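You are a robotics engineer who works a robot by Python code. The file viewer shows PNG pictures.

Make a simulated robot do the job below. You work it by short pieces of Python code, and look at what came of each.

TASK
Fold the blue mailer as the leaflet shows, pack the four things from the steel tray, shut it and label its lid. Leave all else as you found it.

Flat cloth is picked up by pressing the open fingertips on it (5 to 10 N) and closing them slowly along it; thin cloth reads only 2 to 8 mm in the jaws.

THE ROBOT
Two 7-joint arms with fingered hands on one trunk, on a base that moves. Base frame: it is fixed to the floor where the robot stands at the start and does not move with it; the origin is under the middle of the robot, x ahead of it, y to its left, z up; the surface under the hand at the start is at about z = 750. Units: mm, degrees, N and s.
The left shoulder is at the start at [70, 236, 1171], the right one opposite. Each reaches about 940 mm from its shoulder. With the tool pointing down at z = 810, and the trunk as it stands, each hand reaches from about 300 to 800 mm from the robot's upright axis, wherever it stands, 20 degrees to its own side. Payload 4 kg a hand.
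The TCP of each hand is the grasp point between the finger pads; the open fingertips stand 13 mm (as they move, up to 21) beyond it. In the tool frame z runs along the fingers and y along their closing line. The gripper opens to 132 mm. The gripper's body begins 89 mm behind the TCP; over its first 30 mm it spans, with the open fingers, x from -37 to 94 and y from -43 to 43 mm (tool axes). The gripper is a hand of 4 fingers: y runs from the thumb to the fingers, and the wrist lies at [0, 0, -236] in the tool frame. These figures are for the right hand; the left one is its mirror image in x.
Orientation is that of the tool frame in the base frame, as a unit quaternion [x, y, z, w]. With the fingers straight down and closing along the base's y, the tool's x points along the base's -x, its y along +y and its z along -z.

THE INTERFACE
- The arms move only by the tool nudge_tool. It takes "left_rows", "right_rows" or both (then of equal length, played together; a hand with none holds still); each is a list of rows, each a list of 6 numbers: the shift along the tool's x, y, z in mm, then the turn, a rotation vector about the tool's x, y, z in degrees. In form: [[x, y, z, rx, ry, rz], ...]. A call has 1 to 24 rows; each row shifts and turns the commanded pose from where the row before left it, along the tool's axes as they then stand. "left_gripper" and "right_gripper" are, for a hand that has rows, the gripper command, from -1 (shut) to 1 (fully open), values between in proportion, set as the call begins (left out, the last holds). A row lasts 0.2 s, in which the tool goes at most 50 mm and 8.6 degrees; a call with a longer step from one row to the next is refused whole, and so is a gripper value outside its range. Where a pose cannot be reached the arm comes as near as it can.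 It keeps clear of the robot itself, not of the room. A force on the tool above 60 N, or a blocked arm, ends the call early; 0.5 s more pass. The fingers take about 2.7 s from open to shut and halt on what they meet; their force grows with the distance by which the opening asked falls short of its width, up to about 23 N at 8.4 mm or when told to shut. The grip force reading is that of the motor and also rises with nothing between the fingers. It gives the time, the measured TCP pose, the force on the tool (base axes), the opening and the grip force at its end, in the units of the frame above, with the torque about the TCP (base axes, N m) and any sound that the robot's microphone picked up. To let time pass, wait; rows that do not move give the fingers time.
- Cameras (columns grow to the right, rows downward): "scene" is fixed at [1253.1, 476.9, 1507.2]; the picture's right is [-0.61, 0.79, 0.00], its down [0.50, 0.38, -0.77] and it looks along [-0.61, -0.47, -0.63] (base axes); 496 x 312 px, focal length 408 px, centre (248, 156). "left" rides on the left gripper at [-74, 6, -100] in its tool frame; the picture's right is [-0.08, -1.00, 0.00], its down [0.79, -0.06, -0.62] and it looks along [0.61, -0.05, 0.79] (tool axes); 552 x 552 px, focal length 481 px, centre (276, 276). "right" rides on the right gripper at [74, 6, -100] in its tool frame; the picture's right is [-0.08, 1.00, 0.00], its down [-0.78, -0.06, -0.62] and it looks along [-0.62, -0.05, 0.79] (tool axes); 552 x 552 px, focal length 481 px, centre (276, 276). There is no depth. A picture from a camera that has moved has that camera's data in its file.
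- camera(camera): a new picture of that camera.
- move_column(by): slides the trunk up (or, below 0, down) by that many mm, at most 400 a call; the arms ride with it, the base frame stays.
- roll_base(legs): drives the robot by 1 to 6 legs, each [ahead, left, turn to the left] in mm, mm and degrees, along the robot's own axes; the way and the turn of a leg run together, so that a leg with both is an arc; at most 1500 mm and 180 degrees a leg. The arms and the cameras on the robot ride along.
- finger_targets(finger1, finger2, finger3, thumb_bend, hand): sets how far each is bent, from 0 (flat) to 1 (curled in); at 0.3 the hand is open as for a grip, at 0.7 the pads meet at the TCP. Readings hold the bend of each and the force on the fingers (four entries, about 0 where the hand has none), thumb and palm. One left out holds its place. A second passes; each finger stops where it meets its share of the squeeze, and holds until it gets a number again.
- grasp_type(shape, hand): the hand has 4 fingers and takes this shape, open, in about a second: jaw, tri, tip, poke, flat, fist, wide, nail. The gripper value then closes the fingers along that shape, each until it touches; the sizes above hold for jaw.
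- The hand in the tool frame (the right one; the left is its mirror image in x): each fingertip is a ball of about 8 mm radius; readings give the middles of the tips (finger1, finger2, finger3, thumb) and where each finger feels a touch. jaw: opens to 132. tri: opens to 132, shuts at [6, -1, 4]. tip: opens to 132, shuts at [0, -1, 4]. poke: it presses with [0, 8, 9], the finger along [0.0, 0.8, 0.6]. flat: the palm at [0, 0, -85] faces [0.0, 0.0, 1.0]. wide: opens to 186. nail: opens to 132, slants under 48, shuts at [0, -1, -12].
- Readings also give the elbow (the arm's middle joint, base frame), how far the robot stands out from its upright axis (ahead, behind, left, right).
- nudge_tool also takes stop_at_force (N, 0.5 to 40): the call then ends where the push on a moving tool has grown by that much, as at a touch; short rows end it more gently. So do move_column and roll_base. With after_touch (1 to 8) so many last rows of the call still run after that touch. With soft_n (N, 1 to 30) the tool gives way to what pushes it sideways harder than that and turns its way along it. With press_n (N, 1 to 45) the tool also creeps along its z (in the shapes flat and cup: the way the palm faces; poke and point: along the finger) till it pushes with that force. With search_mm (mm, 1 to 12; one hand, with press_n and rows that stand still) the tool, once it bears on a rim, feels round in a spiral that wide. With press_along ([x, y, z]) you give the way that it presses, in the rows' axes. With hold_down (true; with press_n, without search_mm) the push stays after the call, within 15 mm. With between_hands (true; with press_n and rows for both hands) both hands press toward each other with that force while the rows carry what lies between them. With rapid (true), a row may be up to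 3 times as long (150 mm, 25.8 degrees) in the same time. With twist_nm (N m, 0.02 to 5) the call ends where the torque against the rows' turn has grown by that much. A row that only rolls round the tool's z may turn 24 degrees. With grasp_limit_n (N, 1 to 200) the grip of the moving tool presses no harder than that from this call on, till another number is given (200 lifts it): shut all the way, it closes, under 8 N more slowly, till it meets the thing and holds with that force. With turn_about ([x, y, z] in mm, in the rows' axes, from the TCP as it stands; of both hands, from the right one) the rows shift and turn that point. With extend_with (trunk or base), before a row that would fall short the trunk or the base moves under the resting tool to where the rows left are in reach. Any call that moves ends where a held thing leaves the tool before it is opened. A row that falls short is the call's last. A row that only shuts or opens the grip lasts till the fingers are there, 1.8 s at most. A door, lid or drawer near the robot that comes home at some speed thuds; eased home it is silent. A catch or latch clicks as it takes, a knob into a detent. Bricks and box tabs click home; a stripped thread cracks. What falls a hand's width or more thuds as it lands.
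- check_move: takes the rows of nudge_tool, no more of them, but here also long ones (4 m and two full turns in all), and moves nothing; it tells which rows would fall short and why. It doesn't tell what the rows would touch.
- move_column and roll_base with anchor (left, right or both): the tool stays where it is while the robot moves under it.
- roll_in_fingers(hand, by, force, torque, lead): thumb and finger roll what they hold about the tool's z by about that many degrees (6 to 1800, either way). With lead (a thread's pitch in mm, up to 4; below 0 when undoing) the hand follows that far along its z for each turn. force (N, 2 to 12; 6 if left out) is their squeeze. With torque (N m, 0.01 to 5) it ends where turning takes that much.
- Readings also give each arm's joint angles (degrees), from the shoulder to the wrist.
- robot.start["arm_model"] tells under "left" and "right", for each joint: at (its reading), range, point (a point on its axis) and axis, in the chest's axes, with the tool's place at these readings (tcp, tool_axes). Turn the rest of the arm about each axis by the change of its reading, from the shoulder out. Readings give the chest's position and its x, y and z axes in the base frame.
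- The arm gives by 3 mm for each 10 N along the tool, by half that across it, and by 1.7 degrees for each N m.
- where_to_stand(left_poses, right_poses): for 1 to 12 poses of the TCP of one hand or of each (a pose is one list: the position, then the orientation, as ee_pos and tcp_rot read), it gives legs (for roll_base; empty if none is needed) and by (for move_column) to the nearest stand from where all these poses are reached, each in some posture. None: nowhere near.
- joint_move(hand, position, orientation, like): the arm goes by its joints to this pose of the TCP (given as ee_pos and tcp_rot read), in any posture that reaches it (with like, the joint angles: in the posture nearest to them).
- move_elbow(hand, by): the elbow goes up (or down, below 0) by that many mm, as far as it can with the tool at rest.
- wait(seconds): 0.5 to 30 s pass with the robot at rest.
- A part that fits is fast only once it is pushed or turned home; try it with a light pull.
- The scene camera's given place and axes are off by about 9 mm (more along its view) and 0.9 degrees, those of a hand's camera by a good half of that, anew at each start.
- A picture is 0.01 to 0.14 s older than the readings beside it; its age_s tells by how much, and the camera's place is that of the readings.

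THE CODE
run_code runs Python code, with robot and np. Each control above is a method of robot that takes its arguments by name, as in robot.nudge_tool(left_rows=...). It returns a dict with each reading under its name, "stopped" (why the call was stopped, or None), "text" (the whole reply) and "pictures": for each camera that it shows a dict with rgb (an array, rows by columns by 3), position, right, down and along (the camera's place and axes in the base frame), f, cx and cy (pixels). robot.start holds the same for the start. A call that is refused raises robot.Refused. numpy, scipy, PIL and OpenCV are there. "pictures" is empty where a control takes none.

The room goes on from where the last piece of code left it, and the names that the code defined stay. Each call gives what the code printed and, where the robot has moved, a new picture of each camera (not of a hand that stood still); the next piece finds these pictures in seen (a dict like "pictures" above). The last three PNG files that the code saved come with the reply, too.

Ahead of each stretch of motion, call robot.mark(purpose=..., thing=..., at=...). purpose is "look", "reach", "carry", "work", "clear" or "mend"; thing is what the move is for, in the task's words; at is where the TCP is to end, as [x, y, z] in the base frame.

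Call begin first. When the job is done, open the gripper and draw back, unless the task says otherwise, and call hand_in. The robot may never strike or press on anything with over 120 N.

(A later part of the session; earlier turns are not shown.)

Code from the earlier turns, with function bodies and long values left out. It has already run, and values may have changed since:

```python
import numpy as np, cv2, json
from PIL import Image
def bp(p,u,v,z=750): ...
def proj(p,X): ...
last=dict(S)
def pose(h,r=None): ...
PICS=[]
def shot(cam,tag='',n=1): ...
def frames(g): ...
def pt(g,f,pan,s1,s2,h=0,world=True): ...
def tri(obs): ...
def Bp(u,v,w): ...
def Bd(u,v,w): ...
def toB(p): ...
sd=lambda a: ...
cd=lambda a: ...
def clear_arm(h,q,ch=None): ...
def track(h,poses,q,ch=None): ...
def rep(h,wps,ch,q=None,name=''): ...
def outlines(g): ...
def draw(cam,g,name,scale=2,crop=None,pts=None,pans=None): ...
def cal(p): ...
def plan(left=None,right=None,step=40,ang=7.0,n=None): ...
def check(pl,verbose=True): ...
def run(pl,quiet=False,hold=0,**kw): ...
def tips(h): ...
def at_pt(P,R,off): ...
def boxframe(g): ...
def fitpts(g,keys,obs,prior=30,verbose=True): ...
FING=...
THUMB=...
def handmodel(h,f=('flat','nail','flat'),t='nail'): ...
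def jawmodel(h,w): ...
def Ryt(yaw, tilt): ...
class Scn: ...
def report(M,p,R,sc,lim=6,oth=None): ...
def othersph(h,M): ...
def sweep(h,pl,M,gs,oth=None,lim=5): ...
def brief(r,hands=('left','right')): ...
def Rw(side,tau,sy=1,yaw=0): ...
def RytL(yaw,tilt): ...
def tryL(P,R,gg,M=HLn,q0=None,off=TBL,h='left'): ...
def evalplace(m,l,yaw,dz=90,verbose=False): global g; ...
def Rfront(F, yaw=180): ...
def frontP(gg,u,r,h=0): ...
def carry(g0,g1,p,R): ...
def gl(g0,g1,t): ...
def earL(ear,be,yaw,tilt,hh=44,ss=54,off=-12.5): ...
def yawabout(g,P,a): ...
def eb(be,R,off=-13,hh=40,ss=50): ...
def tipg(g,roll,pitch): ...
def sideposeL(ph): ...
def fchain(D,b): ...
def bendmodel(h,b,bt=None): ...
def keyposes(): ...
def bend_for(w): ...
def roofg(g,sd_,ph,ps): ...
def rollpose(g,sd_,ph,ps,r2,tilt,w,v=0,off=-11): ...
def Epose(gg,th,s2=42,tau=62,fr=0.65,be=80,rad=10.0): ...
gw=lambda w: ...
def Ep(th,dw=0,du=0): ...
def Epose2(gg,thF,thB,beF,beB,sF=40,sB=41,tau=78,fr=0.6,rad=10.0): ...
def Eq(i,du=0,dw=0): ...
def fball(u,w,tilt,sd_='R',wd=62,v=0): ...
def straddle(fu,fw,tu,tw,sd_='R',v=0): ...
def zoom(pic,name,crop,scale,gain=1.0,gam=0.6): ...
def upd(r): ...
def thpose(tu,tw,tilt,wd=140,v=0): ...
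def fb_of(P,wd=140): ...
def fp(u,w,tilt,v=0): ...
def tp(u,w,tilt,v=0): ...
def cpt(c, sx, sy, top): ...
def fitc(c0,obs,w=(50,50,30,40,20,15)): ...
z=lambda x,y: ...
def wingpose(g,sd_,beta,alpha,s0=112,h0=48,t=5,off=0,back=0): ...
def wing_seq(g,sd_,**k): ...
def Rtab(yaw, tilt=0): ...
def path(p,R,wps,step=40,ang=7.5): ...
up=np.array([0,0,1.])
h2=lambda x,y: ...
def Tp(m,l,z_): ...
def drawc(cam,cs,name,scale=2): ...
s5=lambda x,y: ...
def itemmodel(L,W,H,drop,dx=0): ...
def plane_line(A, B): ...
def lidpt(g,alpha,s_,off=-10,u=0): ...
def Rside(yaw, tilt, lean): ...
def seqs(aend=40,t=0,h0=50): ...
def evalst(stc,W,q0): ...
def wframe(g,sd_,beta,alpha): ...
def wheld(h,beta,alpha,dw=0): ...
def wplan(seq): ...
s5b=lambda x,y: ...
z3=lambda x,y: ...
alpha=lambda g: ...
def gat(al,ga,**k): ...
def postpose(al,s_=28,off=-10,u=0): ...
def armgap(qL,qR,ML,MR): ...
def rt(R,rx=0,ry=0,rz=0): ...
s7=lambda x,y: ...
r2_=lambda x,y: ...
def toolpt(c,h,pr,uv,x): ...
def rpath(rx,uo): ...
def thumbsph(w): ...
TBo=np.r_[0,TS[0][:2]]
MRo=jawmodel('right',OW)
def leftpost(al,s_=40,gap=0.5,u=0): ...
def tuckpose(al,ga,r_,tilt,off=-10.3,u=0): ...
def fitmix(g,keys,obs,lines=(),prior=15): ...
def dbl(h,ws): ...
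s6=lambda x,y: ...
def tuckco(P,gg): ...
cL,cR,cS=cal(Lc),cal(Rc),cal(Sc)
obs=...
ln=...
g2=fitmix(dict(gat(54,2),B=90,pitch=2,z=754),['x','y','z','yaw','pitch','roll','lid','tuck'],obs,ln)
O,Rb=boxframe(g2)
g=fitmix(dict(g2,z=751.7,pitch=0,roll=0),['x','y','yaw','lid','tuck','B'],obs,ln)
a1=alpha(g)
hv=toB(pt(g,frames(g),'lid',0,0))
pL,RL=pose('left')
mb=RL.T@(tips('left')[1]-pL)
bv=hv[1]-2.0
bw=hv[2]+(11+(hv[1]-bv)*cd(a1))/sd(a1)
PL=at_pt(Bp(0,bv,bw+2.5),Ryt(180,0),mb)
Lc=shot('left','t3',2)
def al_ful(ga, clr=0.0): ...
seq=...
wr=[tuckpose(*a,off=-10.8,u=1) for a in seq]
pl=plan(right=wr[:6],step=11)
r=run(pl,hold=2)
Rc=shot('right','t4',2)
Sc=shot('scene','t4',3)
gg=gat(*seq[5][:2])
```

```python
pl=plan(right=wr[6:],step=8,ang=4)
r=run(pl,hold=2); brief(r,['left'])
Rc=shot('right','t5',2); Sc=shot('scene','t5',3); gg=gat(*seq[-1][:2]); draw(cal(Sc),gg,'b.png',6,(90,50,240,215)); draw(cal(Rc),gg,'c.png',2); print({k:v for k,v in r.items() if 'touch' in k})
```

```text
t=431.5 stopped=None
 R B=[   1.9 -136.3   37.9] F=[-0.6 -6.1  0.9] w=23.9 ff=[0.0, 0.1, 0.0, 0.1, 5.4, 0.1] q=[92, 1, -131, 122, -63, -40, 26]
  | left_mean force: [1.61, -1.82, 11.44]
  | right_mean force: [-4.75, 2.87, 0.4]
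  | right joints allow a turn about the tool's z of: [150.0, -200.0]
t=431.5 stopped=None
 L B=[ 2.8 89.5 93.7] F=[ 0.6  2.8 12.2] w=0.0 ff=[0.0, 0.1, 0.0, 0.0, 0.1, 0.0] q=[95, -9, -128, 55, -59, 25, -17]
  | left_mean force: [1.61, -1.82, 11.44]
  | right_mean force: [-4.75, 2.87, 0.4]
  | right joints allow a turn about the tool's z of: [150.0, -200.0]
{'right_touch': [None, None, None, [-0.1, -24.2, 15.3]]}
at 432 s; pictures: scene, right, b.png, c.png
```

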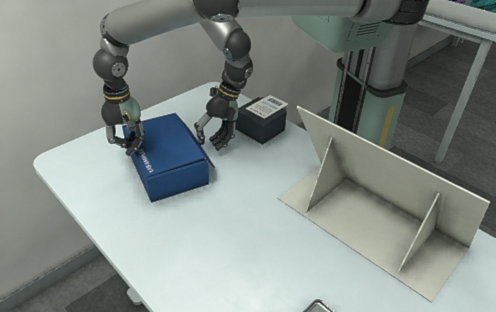

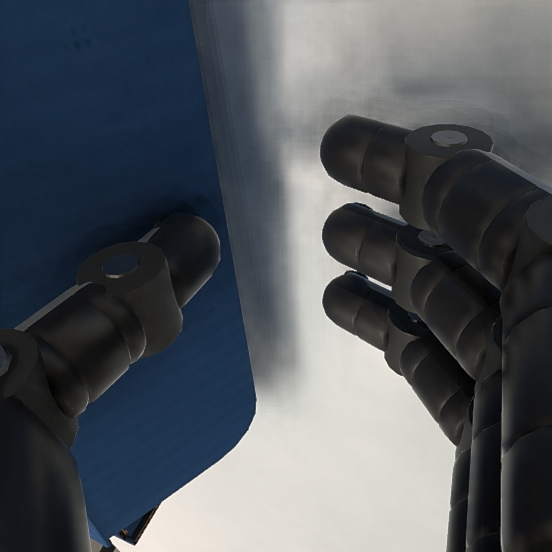

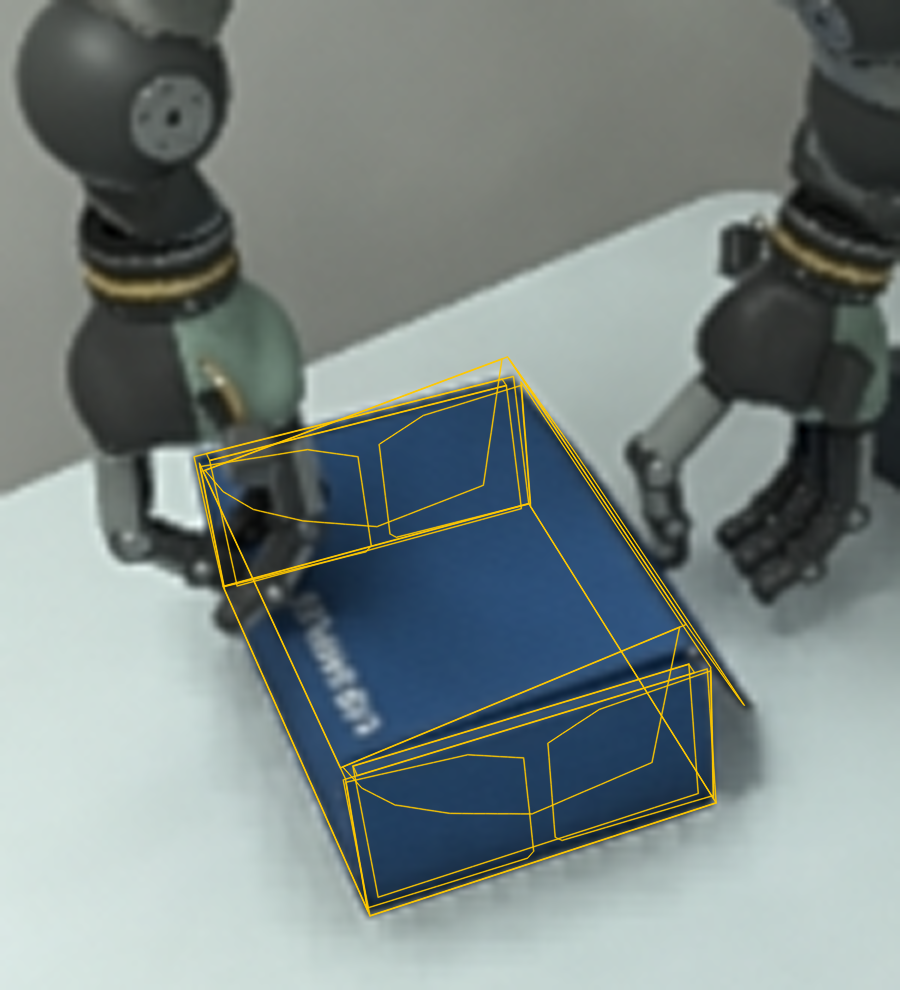

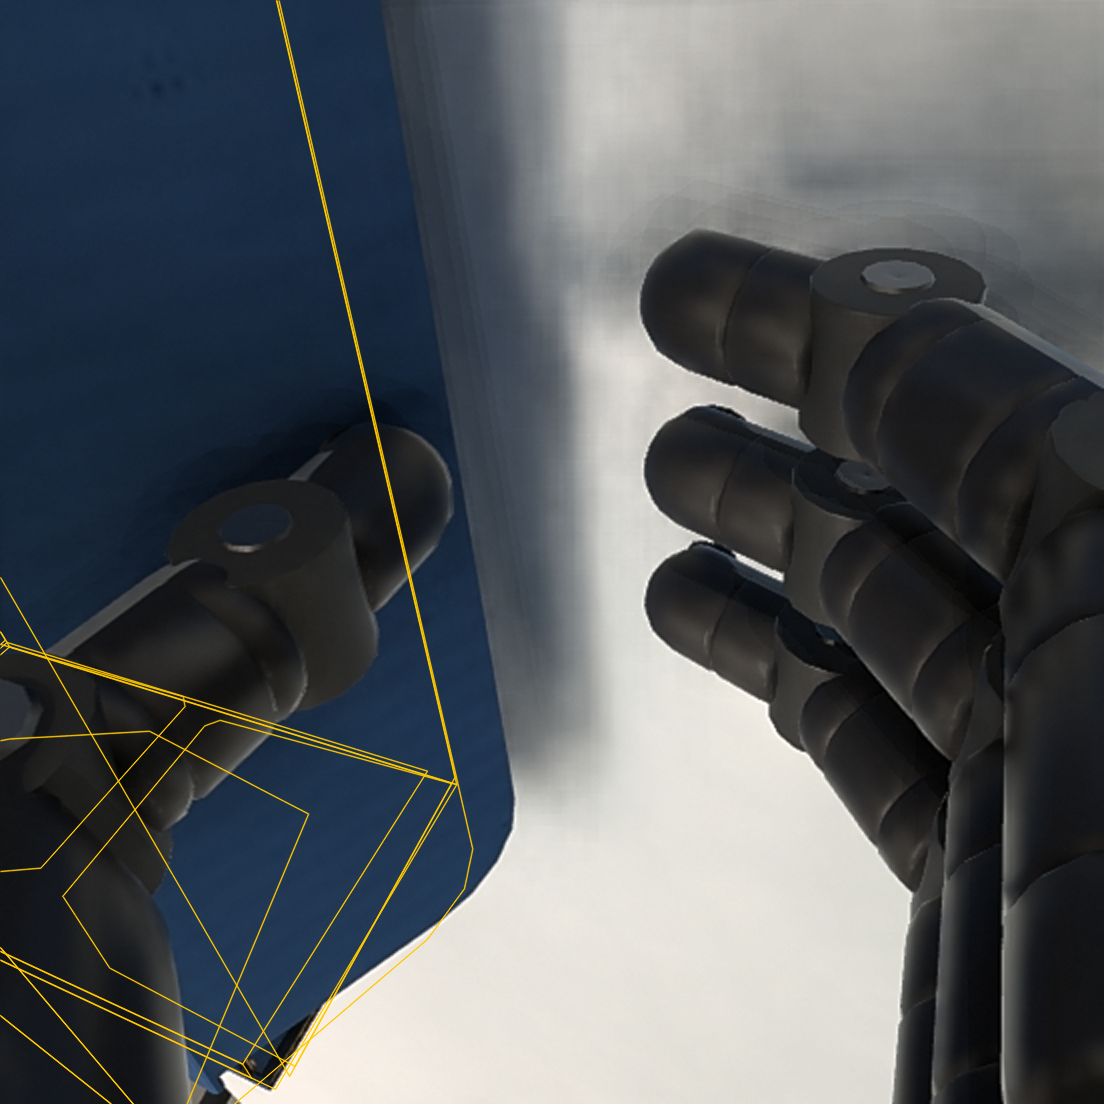

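```python
cR,cS=cal(Rc),cal(Sc); zoom(Rc,'a.png',(40,380,280,552),5,2.0,0.6); zoom(Sc,'b.png',(160,100,250,205),10,1.3,0.7)
s6b=lambda x,y:(90+x/6,50+y/6)
obs=[(cS,'L','b',0,s6b(371,914)),(cS,'L','-b',0,s6b(715,802)),(cS,'R','b','Hs',s6b(195,457)),(cS,'lid','-al','Ll',s6b(692,645)),(cS,'lid','al','Ll',s6b(516,377)),(cR,'L','-b','Hs',h2(273,1088))]
ln=[(cR,'tuck','Lt',h2(382,0)),(cR,'tuck','Lt',h2(513,800))]
g2=fitmix(gat(86,66),['x','y','yaw','lid','tuck'],obs,ln); print('thumb',tuckco(tips('right')[3],g2),'shift',(boxframe(g)[1].T@np.array([g2['x']-g['x'],g2['y']-g['y'],0])).round(1))
draw(cR,g2,'c.png',2)
```

```text
{'x': (684.1, 1.2), 'y': (-217.1, 1.1), 'yaw': (-26.6, 0.3), 'lid': (85.8, 0.8), 'tuck': (66.0, 1.9)} rms 0.26 alpha 86.8
thumb [  1.4  55.3 -15.1] shift [ 0.7 -0.5  0. ]
at 432 s; pictures: a.png, b.png, c.png
```

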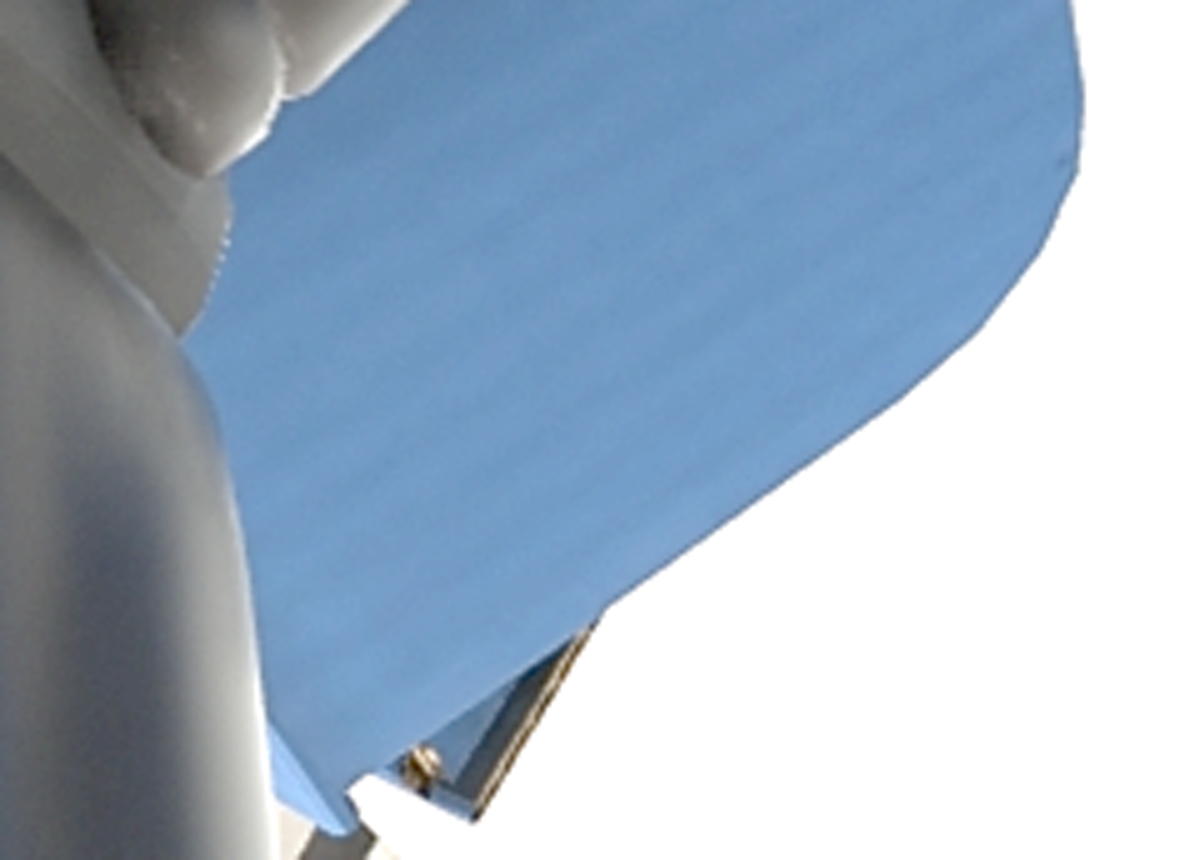

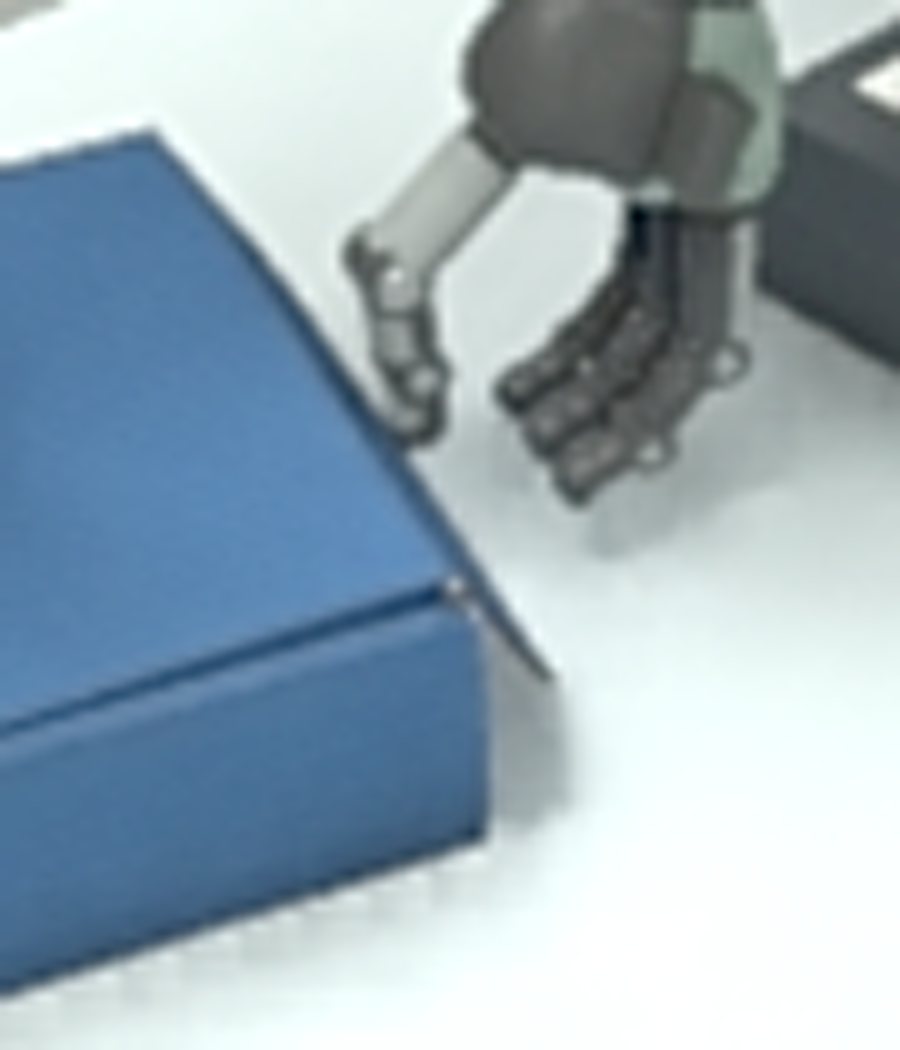

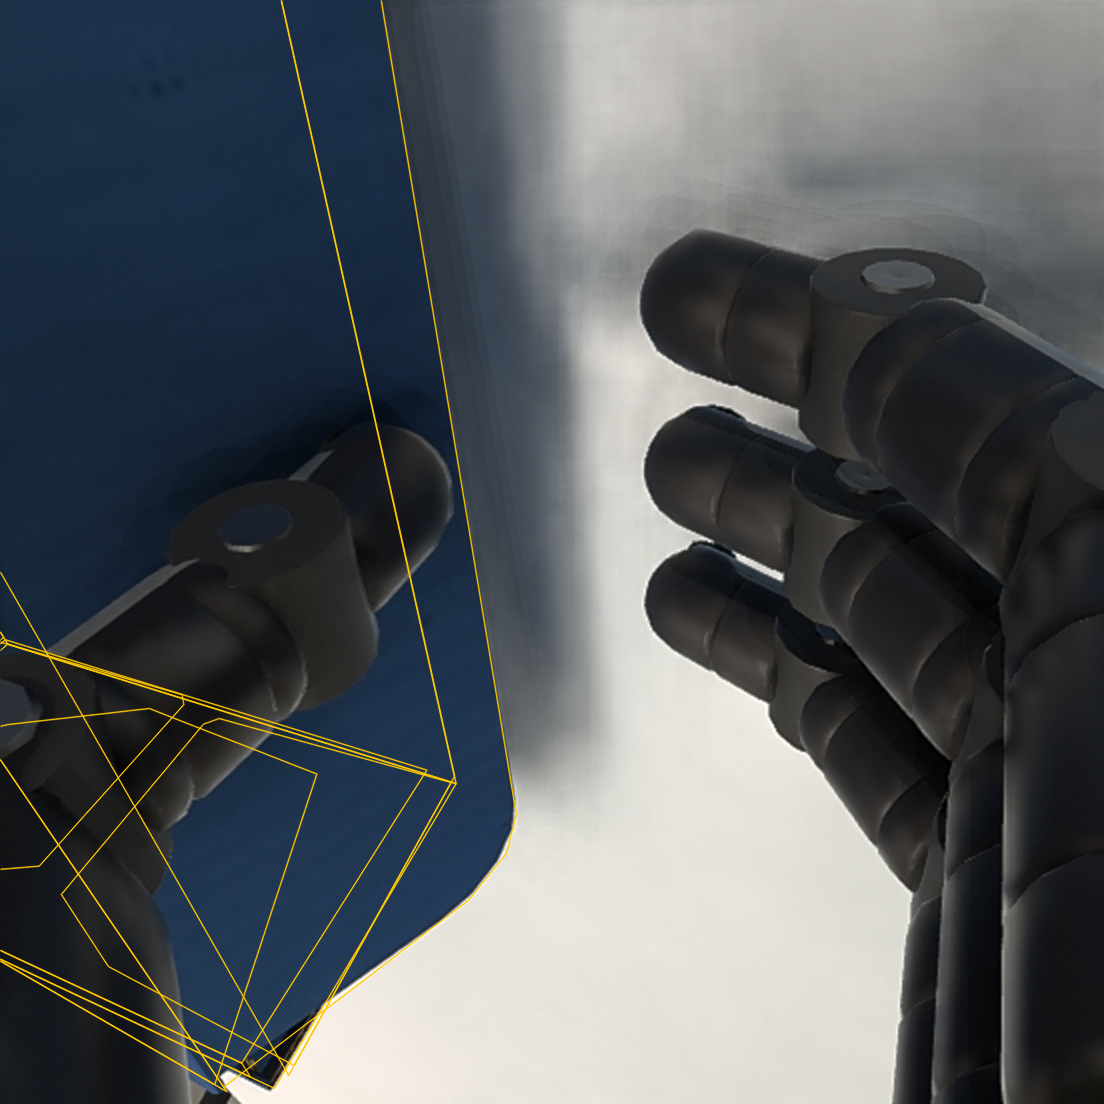

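```python
import inspect
print(g); print(g2)
brief(last)
```

```text
{'a': 125.78500148875139, 'b': 79.44523894567686, 'H': 76.25837562834477, 'af': 122.83007225819281, 'Le': 74.38963583512177, 'ec': 49.51912895094093, 'eh': 59.405552660950526, 'Hs': 78.54367851562459, 's': 6.351645260864291, 'Hi': 75.72539948398459, 'bi': 73.57467653351542, 'al': 115.65224273915658, 'Ll': 154.43546492196475, 'Lw': 67.63161562870806, 'w1': 67.83010320989166, 'w2': 124.53475779616159, 'Lt': 72.0, 'x': 684.8741621388809, 'y': -216.69634816478293, 'z': 751.7, 'yaw': -26.303070330896215, 'F': 88, 'B': 91.04542049215028, 'R': 90, 'L': 90, 'R1': 90.0, 'L1': 90, 'R2': 90.0, 'L2': 90, 'eFR': 91, 'eFL': 90, 'eBR': 91, 'eBL': 90, 'lid': 55.57311226660819, 'wR': 90, 'wL': 90, 'tuck': -0.7075043407357061, 'pitch': 0, 'roll': 0}
{'a': 125.78500148875139, 'b': 79.44523894567686, 'H': 76.25837562834477, 'af': 122.83007225819281, 'Le': 74.38963583512177, 'ec': 49.51912895094093, 'eh': 59.405552660950526, 'Hs': 78.54367851562459, 's': 6.351645260864291, 'Hi': 75.72539948398459, 'bi': 73.57467653351542, 'al': 115.65224273915658, 'Ll': 154.43546492196475, 'Lw': 67.63161562870806, 'w1': 67.83010320989166, 'w2': 124.53475779616159, 'Lt': 72.0, 'x': 684.0780082357502, 'y': -217.13082671546508, 'z': 751.7, 'yaw': -26.60127524334657, 'F': 88, 'B': 91.04542049215028, 'R': 90, 'L': 90, 'R1': 90.0, 'L1': 90, 'R2': 90.0, 'L2': 90, 'eFR': 91, 'eFL': 90, 'eBR': 91, 'eBL': 90, 'lid': 85.7799799447166, 'wR': 90, 'wL': 90, 'tuck': 65.96801934220915, 'pitch': 0, 'roll': 0}
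t=431.5 stopped=None
 L B=[ 2.8 89.5 93.7] F=[ 0.6  2.8 12.2] w=0.0 ff=[0.0, 0.1, 0.0, 0.0, 0.1, 0.0] q=[95, -9, -128, 55, -59, 25, -17]
 R B=[   1.9 -136.3   37.9] F=[-0.6 -6.1  0.9] w=23.9 ff=[0.0, 0.1, 0.0, 0.1, 5.4, 0.1] q=[92, 1, -131, 122, -63, -40, 26]
at 432 s; pictures: none, as the robot has not moved
```

```python
ps=shot('scene','t432',3); pr=shot('right','t432',2); pl_=shot('left','t432',1)
zoom(ps,'a.png',(0,0,496,312),2,1.0,0.8)
Image.fromarray(pr['rgb']).save('b.png')
Image.fromarray(pl_['rgb']).save('c.png')
print(proj(ps,Bp(0,0,40)))
for ga in (60,65,70,75,80,85,90,95,100,104,106): print(ga, al_ful(ga))
print(TBo, tips('right') if callable(tips) else None)
```

```text
[173.7 156.4]
60 85.50000000000026
65 84.6000000000003
70 83.40000000000038
75 81.90000000000046
80 79.70000000000059
85 76.50000000000077
90 72.20000000000101
95 66.50000000000134
100 63.30000000000152
104 63.20000000000152
106 63.10000000000153
[  0.  -22.8   4.3] [[ 536.1 -170.9  776.3]
 [ 546.8 -150.   776. ]
 [ 556.8 -130.1  776.7]
 [ 580.8 -167.   794.2]]
at 435 s; pictures: a.png, b.png, c.png
```

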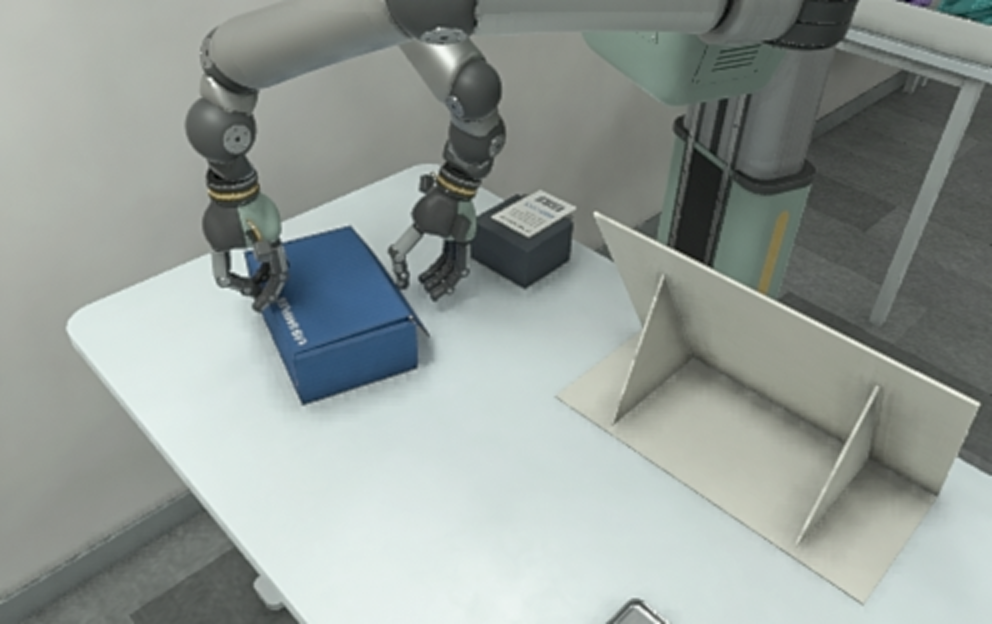

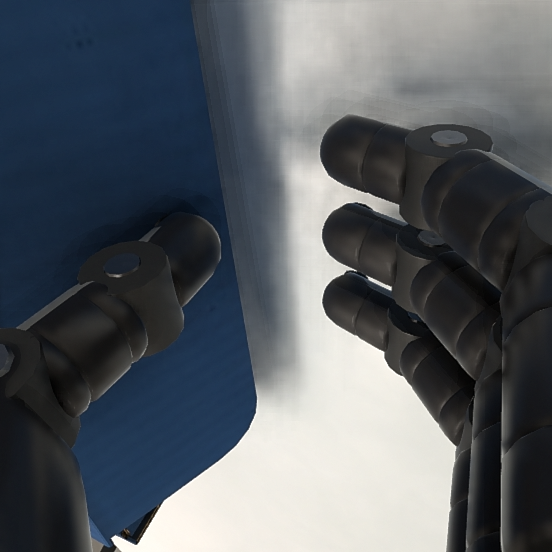

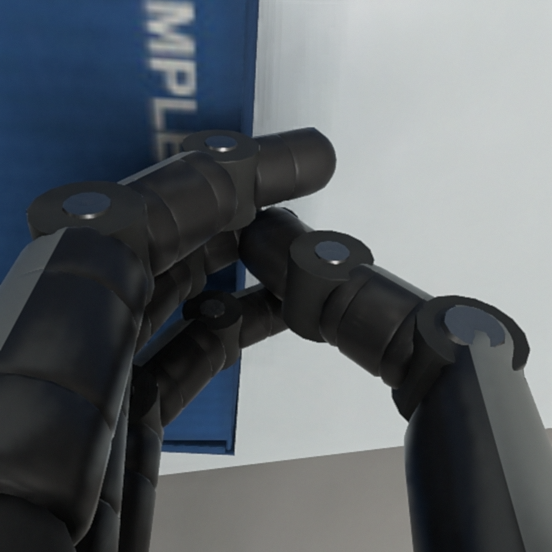

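```python
g.update(x=684.4,y=-216.9,yaw=-26.45)
print(toB(tips('right')[3]).round(1))
seq=[(83,74,52),(78,83,50),(68,93,50),(60,100,50),(55,106,50)]
for al,ga,r_ in seq:
    p,R=tuckpose(al,ga,r_,-27,off=-10.8,u=1)
    gg=gat(al,ga)
    print(al,ga,'tcp',toB(p).round(1),'ball',toB(p+R@TBo).round(1),'tip',pt(gg,frames(gg),'tuck',0,72,0,world=False).round(1))
wps=[tuckpose(al,ga,r_,-27,off=-10.8,u=1) for al,ga,r_ in seq]
pl=plan(right=wps,step=8)
check(pl)
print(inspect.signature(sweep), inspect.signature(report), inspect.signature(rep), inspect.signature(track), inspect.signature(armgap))
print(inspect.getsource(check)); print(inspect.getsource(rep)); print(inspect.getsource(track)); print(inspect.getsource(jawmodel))
```

```text
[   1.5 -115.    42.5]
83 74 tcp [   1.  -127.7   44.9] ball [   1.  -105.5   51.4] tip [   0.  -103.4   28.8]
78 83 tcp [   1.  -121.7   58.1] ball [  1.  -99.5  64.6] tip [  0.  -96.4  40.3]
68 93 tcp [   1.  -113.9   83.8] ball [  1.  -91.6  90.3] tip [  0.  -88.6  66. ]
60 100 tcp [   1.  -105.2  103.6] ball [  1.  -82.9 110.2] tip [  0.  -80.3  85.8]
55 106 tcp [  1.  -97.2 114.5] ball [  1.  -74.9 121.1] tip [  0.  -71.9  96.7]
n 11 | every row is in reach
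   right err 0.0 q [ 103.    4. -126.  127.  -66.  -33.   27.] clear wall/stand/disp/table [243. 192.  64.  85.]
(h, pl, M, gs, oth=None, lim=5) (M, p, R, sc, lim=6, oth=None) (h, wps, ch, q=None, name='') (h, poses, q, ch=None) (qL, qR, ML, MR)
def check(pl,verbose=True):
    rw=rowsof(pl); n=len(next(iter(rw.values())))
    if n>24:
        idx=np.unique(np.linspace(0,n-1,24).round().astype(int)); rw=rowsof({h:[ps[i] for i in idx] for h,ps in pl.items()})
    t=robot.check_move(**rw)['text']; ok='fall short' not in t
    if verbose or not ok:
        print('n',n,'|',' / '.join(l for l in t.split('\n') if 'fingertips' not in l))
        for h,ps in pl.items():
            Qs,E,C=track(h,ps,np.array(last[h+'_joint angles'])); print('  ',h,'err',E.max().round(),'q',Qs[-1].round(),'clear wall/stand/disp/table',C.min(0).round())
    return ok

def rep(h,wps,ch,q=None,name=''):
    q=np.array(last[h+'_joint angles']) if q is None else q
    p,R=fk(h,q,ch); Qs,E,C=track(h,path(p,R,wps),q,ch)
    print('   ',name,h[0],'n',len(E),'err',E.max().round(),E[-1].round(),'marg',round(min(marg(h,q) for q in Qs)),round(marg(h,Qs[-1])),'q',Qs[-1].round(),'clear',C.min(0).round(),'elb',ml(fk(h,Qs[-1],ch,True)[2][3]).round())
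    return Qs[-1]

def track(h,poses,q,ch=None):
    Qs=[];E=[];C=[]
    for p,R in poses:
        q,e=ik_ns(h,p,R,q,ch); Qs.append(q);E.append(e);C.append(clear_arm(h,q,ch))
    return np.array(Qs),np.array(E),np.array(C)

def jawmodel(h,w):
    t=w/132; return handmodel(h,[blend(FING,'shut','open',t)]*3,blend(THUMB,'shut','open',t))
at 437 s; pictures: scene
```

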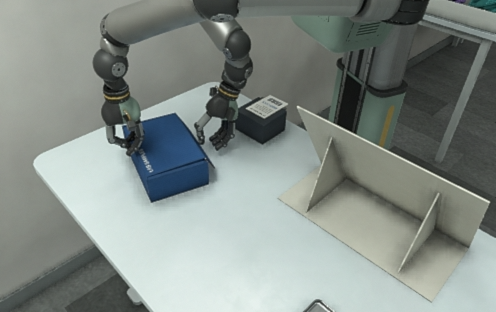

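```python
robot.mark(purpose='work',thing='tuck flap of the blue mailer',at=wps[-1][0].round().tolist())
pl=plan(right=wps[:3],step=5)
r=run(pl,stop_at_force=12)
brief(r,('left',))
print('ball',toB(tips('right')[3]).round(1))
ps=shot('scene','t440',3)
zoom(ps,'a.png',(100,80,260,220),5,1.3,0.7)
```

```text
t=439.4 stopped=None
 R B=[  -0.4 -109.3   83.7] F=[ 0.3 -1.9  0.3] w=26.1 ff=[0.0, 0.1, 0.1, 0.0, 2.0, 0.0] q=[98, 1, -127, 125, -68, -38, 30]
  | right joints allow a turn about the tool's z of: [140.0, -200.0]
t=439.4 stopped=None
 L B=[ 2.1 90.3 93.9] F=[ 0.5  2.1 10.7] w=0.0 ff=[0.1, 0.0, 0.0, 0.0, 0.0, 0.1] q=[95, -9, -128, 55, -59, 25, -17]
  | right joints allow a turn about the tool's z of: [140.0, -200.0]
ball [ -0.5 -84.2  90.9]
at 440 s; pictures: scene, right, a.png
```

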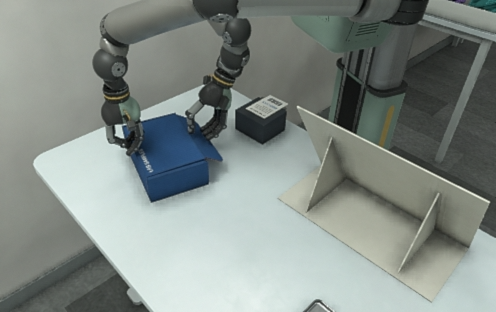

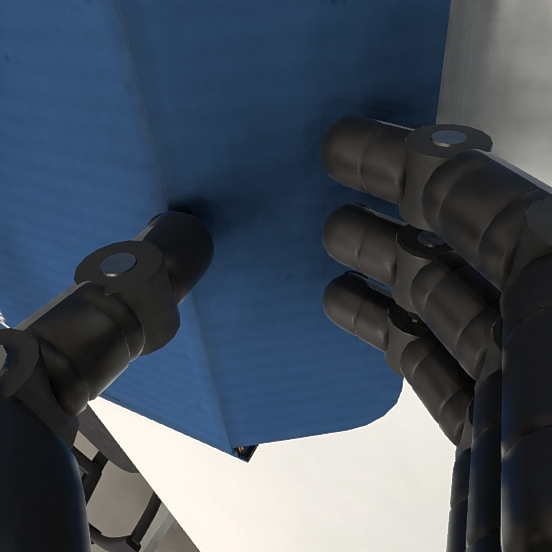

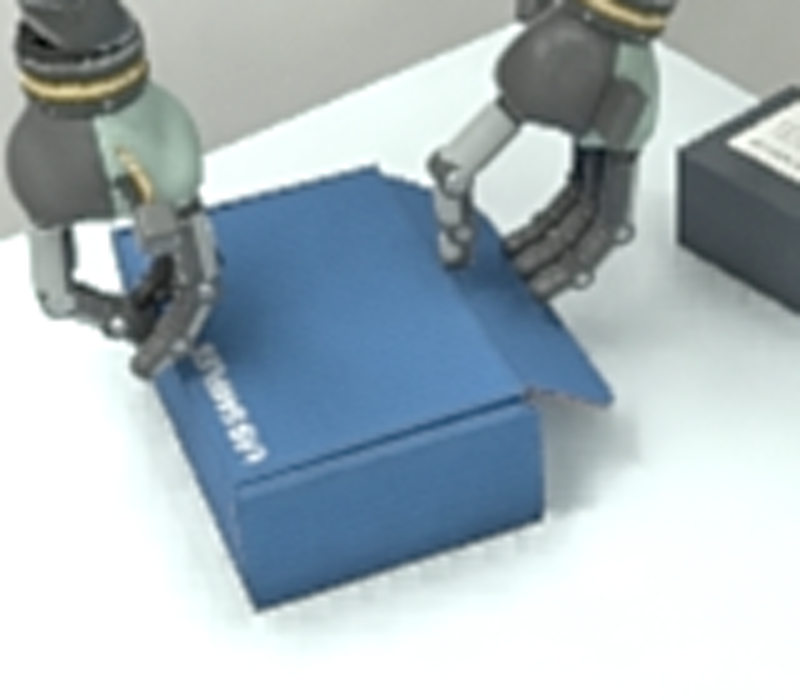

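```python
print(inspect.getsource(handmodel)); print(FING); print(THUMB); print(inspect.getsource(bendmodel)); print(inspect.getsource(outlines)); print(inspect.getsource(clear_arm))
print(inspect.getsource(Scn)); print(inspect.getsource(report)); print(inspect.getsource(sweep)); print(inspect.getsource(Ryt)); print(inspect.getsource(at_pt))
for m_,l_ in ((328,-112),(328,5),(440,5),(440,-112)): print(toB(Tp(m_,l_,833)).round())
print(toB(np.array([417,-69,834.])).round(),toB(np.array([328,-45,850.])).round())
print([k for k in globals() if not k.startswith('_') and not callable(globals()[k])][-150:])
```

```text
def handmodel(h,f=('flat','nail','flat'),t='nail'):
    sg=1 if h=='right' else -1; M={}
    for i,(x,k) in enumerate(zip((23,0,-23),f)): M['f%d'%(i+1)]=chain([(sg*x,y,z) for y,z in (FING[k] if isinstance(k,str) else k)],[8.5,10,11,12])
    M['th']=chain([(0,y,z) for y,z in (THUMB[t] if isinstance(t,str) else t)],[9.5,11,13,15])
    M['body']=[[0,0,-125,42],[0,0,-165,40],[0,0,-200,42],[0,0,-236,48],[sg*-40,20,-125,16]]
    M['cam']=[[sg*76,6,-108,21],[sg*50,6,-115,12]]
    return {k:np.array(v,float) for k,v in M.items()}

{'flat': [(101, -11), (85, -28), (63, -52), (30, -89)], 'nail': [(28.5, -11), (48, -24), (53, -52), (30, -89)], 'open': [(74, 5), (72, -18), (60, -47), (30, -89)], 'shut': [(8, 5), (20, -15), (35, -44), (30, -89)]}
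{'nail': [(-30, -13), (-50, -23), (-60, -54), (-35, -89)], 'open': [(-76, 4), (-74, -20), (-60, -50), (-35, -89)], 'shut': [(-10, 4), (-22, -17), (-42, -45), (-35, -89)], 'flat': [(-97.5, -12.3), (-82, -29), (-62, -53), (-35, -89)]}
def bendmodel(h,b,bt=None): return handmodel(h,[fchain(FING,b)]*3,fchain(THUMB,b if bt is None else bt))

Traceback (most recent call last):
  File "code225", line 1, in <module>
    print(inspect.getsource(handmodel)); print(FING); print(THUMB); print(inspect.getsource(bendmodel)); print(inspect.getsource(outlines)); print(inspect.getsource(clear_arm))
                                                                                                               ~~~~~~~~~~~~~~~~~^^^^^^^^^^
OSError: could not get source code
at 440 s; pictures: none, as the robot has not moved
```

```python
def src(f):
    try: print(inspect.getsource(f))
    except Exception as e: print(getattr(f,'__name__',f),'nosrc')
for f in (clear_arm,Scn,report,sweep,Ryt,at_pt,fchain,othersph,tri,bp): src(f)
print({k:np.round(v,0).tolist() for k,v in outlines(g).items() if k in('F','tuck','wR','lid')})
for m_,l_ in ((328,-112),(328,5),(440,5),(440,-112)): print(toB(Tp(m_,l_,833)).round())
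print(toB(np.array([417,-69,834.])).round(),toB(np.array([328,-45,850.])).round())
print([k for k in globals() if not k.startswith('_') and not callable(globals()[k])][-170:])
```

```text
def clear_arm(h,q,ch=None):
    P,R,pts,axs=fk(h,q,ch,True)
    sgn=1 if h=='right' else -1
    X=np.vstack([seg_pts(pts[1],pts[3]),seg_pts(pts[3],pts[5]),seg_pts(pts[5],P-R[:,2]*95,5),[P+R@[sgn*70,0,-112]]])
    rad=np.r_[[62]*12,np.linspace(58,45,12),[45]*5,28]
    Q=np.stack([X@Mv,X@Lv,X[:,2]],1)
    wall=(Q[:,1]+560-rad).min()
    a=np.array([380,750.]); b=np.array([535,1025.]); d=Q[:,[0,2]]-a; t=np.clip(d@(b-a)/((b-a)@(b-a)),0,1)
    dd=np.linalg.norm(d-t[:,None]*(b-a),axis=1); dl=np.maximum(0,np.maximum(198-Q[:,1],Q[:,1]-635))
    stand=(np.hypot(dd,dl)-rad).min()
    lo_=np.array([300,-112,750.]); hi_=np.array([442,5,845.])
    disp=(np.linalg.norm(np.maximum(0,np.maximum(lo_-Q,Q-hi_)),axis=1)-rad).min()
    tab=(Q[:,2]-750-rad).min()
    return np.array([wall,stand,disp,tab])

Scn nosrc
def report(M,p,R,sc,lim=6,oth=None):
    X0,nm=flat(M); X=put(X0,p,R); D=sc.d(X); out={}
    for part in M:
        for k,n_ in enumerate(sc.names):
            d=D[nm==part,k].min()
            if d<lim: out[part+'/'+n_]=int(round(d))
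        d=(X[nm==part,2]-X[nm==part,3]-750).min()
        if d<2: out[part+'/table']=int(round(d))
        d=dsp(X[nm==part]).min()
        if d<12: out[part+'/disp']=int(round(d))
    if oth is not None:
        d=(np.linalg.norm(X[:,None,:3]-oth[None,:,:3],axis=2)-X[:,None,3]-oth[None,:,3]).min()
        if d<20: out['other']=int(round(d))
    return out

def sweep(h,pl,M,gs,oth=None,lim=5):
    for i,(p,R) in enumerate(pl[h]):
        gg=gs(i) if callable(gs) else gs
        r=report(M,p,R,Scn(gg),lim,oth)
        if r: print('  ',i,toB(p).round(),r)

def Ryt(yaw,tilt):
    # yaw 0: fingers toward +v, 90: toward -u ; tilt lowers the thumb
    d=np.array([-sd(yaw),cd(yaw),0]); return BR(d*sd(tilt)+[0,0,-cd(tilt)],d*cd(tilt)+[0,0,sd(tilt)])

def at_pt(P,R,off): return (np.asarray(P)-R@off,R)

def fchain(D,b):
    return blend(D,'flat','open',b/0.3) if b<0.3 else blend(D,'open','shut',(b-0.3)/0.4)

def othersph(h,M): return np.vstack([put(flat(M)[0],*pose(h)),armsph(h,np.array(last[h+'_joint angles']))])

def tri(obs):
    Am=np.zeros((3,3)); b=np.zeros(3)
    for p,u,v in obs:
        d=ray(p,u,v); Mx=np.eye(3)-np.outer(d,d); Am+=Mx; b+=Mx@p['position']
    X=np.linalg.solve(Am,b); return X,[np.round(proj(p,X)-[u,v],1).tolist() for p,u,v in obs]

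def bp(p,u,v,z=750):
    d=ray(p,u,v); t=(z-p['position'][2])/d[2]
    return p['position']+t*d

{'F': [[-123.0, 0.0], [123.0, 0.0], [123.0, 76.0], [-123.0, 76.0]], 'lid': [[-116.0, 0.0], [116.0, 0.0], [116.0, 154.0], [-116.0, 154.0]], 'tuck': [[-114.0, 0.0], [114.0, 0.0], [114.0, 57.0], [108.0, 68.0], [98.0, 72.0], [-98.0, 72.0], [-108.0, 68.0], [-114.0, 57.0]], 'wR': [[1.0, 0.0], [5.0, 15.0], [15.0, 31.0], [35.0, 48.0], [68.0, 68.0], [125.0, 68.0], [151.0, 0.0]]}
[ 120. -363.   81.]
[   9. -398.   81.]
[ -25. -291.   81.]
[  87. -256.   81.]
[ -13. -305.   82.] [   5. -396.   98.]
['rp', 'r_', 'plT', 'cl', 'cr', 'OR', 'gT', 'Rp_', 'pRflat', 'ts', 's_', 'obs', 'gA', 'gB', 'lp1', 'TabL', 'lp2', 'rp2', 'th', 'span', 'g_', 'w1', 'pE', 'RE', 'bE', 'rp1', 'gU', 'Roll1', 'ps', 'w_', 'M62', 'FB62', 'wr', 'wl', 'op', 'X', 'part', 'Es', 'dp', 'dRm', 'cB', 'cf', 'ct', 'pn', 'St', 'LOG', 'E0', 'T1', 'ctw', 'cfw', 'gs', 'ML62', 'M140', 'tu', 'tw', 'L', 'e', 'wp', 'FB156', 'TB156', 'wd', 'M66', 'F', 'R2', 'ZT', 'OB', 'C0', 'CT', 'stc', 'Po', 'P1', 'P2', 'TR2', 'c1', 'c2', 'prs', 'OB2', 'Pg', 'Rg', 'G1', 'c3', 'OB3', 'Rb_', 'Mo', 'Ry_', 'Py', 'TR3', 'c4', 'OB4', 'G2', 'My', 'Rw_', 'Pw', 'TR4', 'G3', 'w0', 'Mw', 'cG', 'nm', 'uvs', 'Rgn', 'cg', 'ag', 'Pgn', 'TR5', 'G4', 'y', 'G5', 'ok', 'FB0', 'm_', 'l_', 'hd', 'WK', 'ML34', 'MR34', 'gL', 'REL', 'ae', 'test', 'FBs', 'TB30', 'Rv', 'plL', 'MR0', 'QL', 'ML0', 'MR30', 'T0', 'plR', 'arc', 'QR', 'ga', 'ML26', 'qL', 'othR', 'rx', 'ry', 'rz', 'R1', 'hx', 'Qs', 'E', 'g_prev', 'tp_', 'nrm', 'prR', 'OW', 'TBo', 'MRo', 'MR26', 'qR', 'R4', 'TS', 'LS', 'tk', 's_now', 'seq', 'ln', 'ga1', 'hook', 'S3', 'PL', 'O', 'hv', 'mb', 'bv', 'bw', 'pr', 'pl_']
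at 440 s; pictures: none, as the robot has not moved
```

```python
for k in ('CT','C0','ZT','stc','Py','Po','Pw','Pgn','hook','S3','tk','TS','LS'):
    try: print(k,str(globals()[k])[:600])
    except Exception as e: print(k,e)
print([(i,p.get('cam'),p.get('tag')) for i,p in enumerate(PICS)][-60:])
pr=shot('right','t440',2)
gg=fitpts(gat(87,30),['x','y','yaw','lid','tuck'],[(pr,'tuck',114,0,(232,450))],prior=5) if False else None
draw(pr,gat(87,30),'b.png',scale=2,pans=['lid','tuck','F','L','R'])
draw(ps,gat(87,30),'a.png',scale=5,crop=(100,80,260,220),pans=['lid','tuck','F','L','B'])
```

```text
CT {'white': array([847.1, 682.4,   7.6, 130.3,  54.9,  11.8]), 'yellow': array([803.1, 616.8,   1.4, 140.3,  29. ,  13.5]), 'orange': array([837.8, 519.4, 112.5, 113.8,  39.9,  26.9]), 'green': array([757.9, 515. , 102.5,  84. ,  33.1,  14.8])}
C0 {'white': (850, 650, 0, 140, 50, 25), 'yellow': (800, 600, 0, 150, 25, 20), 'orange': (830, 500, 110, 120, 45, 30), 'green': (740, 500, 100, 85, 32, 18)}
ZT 752.0
stc (160, 60, -22, 120)
Py [862.7 485.3 850. ]
Po [914.7 384.3 885. ]
Pw [945.2 538.3 770. ]
Pgn [836.7 375.5 770. ]
hook [(51.817451547983325, 2.2157443434497313, 68, -1, -11), (51.817451547983325, 2.2157443434497313, 73, 1, -10.6), (51.817451547983325, 2.2157443434497313, 77.5, 3, -8.2), (51.817451547983325, 2.2157443434497313, 80.6, 5, -4.2), (51.817451547983325, 2.2157443434497313, 81.5, 6.5, 0.5), (51.817451547983325, 2.2157443434497313, 80.8, 8, 5), (51.817451547983325, 2.2157443434497313, 79.5, 8, 8.5)]
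S3 [array([81.8,  5. ]), array([ 81.1, -14.8]), array([ 78.5, -46.9])]
tk [-24.7  68.2 123.7]
TS [(np.float64(-22.770588235294113), np.float64(4.264705882352941), 9.3), (np.float64(-32.705882352941174), np.float64(-12.917647058823528), 11.0), (np.float64(-50.0), np.float64(-40.05882352941177), 12.0)]
LS [(9.5, 6.0, 9.0), (23.5, -9.5, 11.0), (37, -41, 12.0)]
[(185, 'left', 'pl2'), (186, 'right', 'pl2'), (187, 'scene', 'pl2'), (188, 'left', 'pl2b'), (189, 'scene', 'pl2b'), (190, 'left', 'tray4'), (191, 'scene', 'pl2c'), (192, 'left', 'g_white'), (193, 'left', 'w_up'), (194, 'left', 'pl3'), (195, 'scene', 'pl3'), (196, 'left', 'tray5'), (197, 'scene', 'pl3c'), (198, 'left', 'g_green'), (199, 'left', 'g_green'), (200, 'left', 'g_green'), (201, 'left', 'g_green2'), (202, 'scene', 'pl4'), (203, 'left', 'wg'), (204, 'right', 'wg'), (205, 'scene', 'wg'), (206, 'left', 'w50'), (207, 'right', 'w50'), (208, 'scene', 'w50'), (209, 'left', 'w97'), (210, 'right', 'w97'), (211, 'scene', 'w97'), (212, 'left', 'a20'), (213, 'right', 'a20'), (214, 'scene', 'a20'), (215, 'left', 'a45'), (216, 'right', 'a45'), (217, 'scene', 'a45'), (218, 'scene', 'rel'), (219, 'left', 'post'), (220, 'scene', 'post'), (221, 'right', 'post'), (222, 'right', 'k'), (223, 'left', 'rel2'), (224, 'scene', 'rel2'), (225, 'right', 'rel2'), (226, 'right', 't0'), (227, 'scene', 't0'), (228, 'right', 't1'), (229, 'scene', 't1'), (230, 'left', 't1'), (231, 'right', 't2'), (232, 'scene', 't2'), (233, 'left', 't2'), (234, 'left', 't3'), (235, 'right', 't3'), (236, 'scene', 't3'), (237, 'right', 't4'), (238, 'scene', 't4'), (239, 'right', 't5'), (240, 'scene', 't5'), (241, 'scene', 't432'), (242, 'right', 't432'), (243, 'left', 't432'), (244, 'scene', 't440')]
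at 442 s; pictures: b.png, a.png
```

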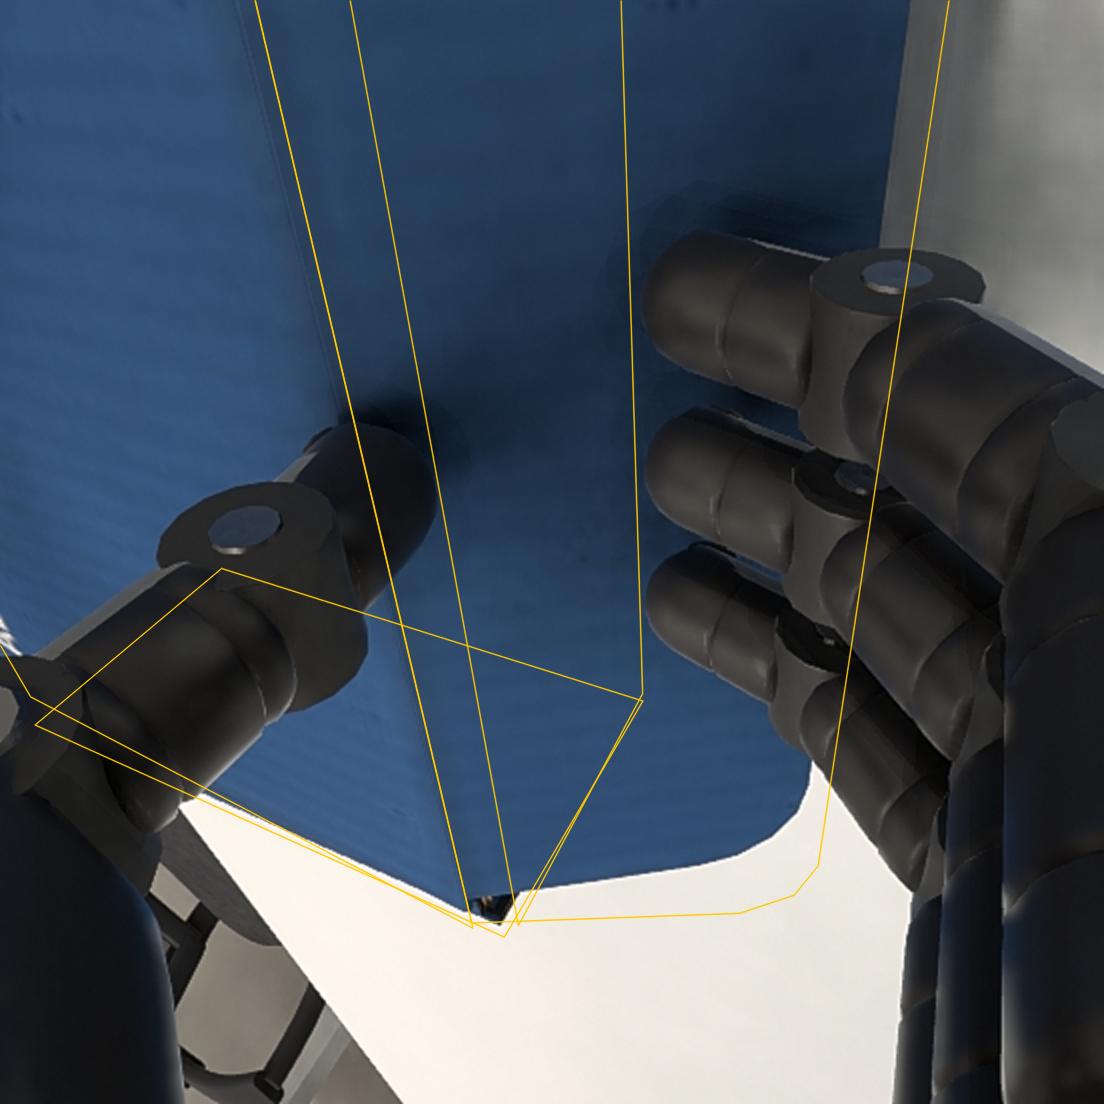

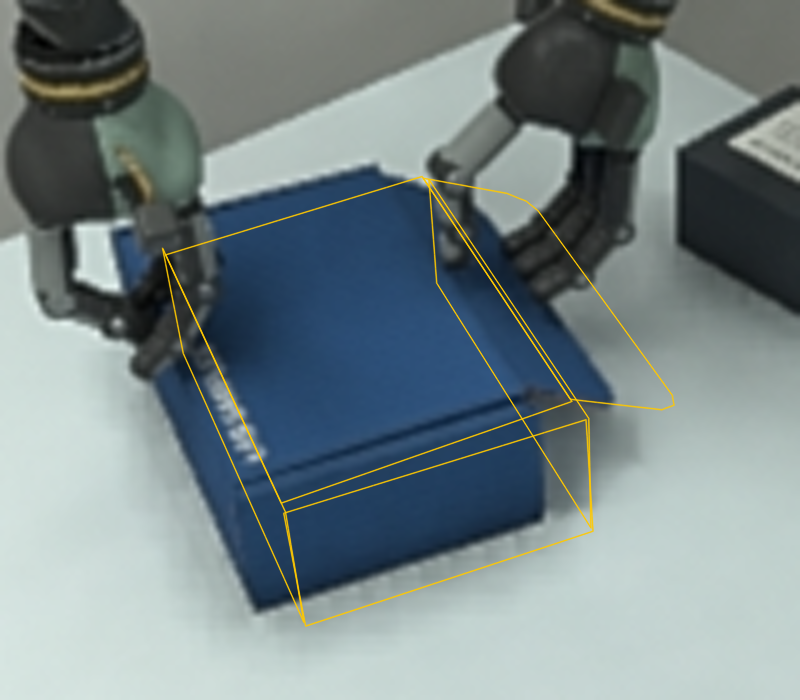

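```python
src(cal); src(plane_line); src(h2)
cr=cal(pr); cs=cal(ps)
draw(cr,gat(87,35),'b.png',scale=2,pans=['lid','tuck','F'])
draw(cs,gat(87,35),'a.png',scale=5,crop=(100,80,260,220),pans=['lid','tuck','F','L','B'])
ims=[cv2.resize((np.clip(PICS[i]['rgb']/255.,0,1)**0.6*255).astype(np.uint8),(552,552)) for i in (204,207,213,221,225,226)]
Image.fromarray(np.vstack([np.hstack(ims[:3]),np.hstack(ims[3:])])).save('c.png')
```

```text
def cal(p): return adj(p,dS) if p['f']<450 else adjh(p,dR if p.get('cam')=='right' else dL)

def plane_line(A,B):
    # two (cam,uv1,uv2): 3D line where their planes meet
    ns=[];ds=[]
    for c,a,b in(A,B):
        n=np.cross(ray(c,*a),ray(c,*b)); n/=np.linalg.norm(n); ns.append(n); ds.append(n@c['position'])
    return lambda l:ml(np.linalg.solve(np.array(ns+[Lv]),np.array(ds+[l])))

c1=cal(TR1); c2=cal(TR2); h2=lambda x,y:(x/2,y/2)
at 442 s; pictures: b.png, a.png, c.png
```

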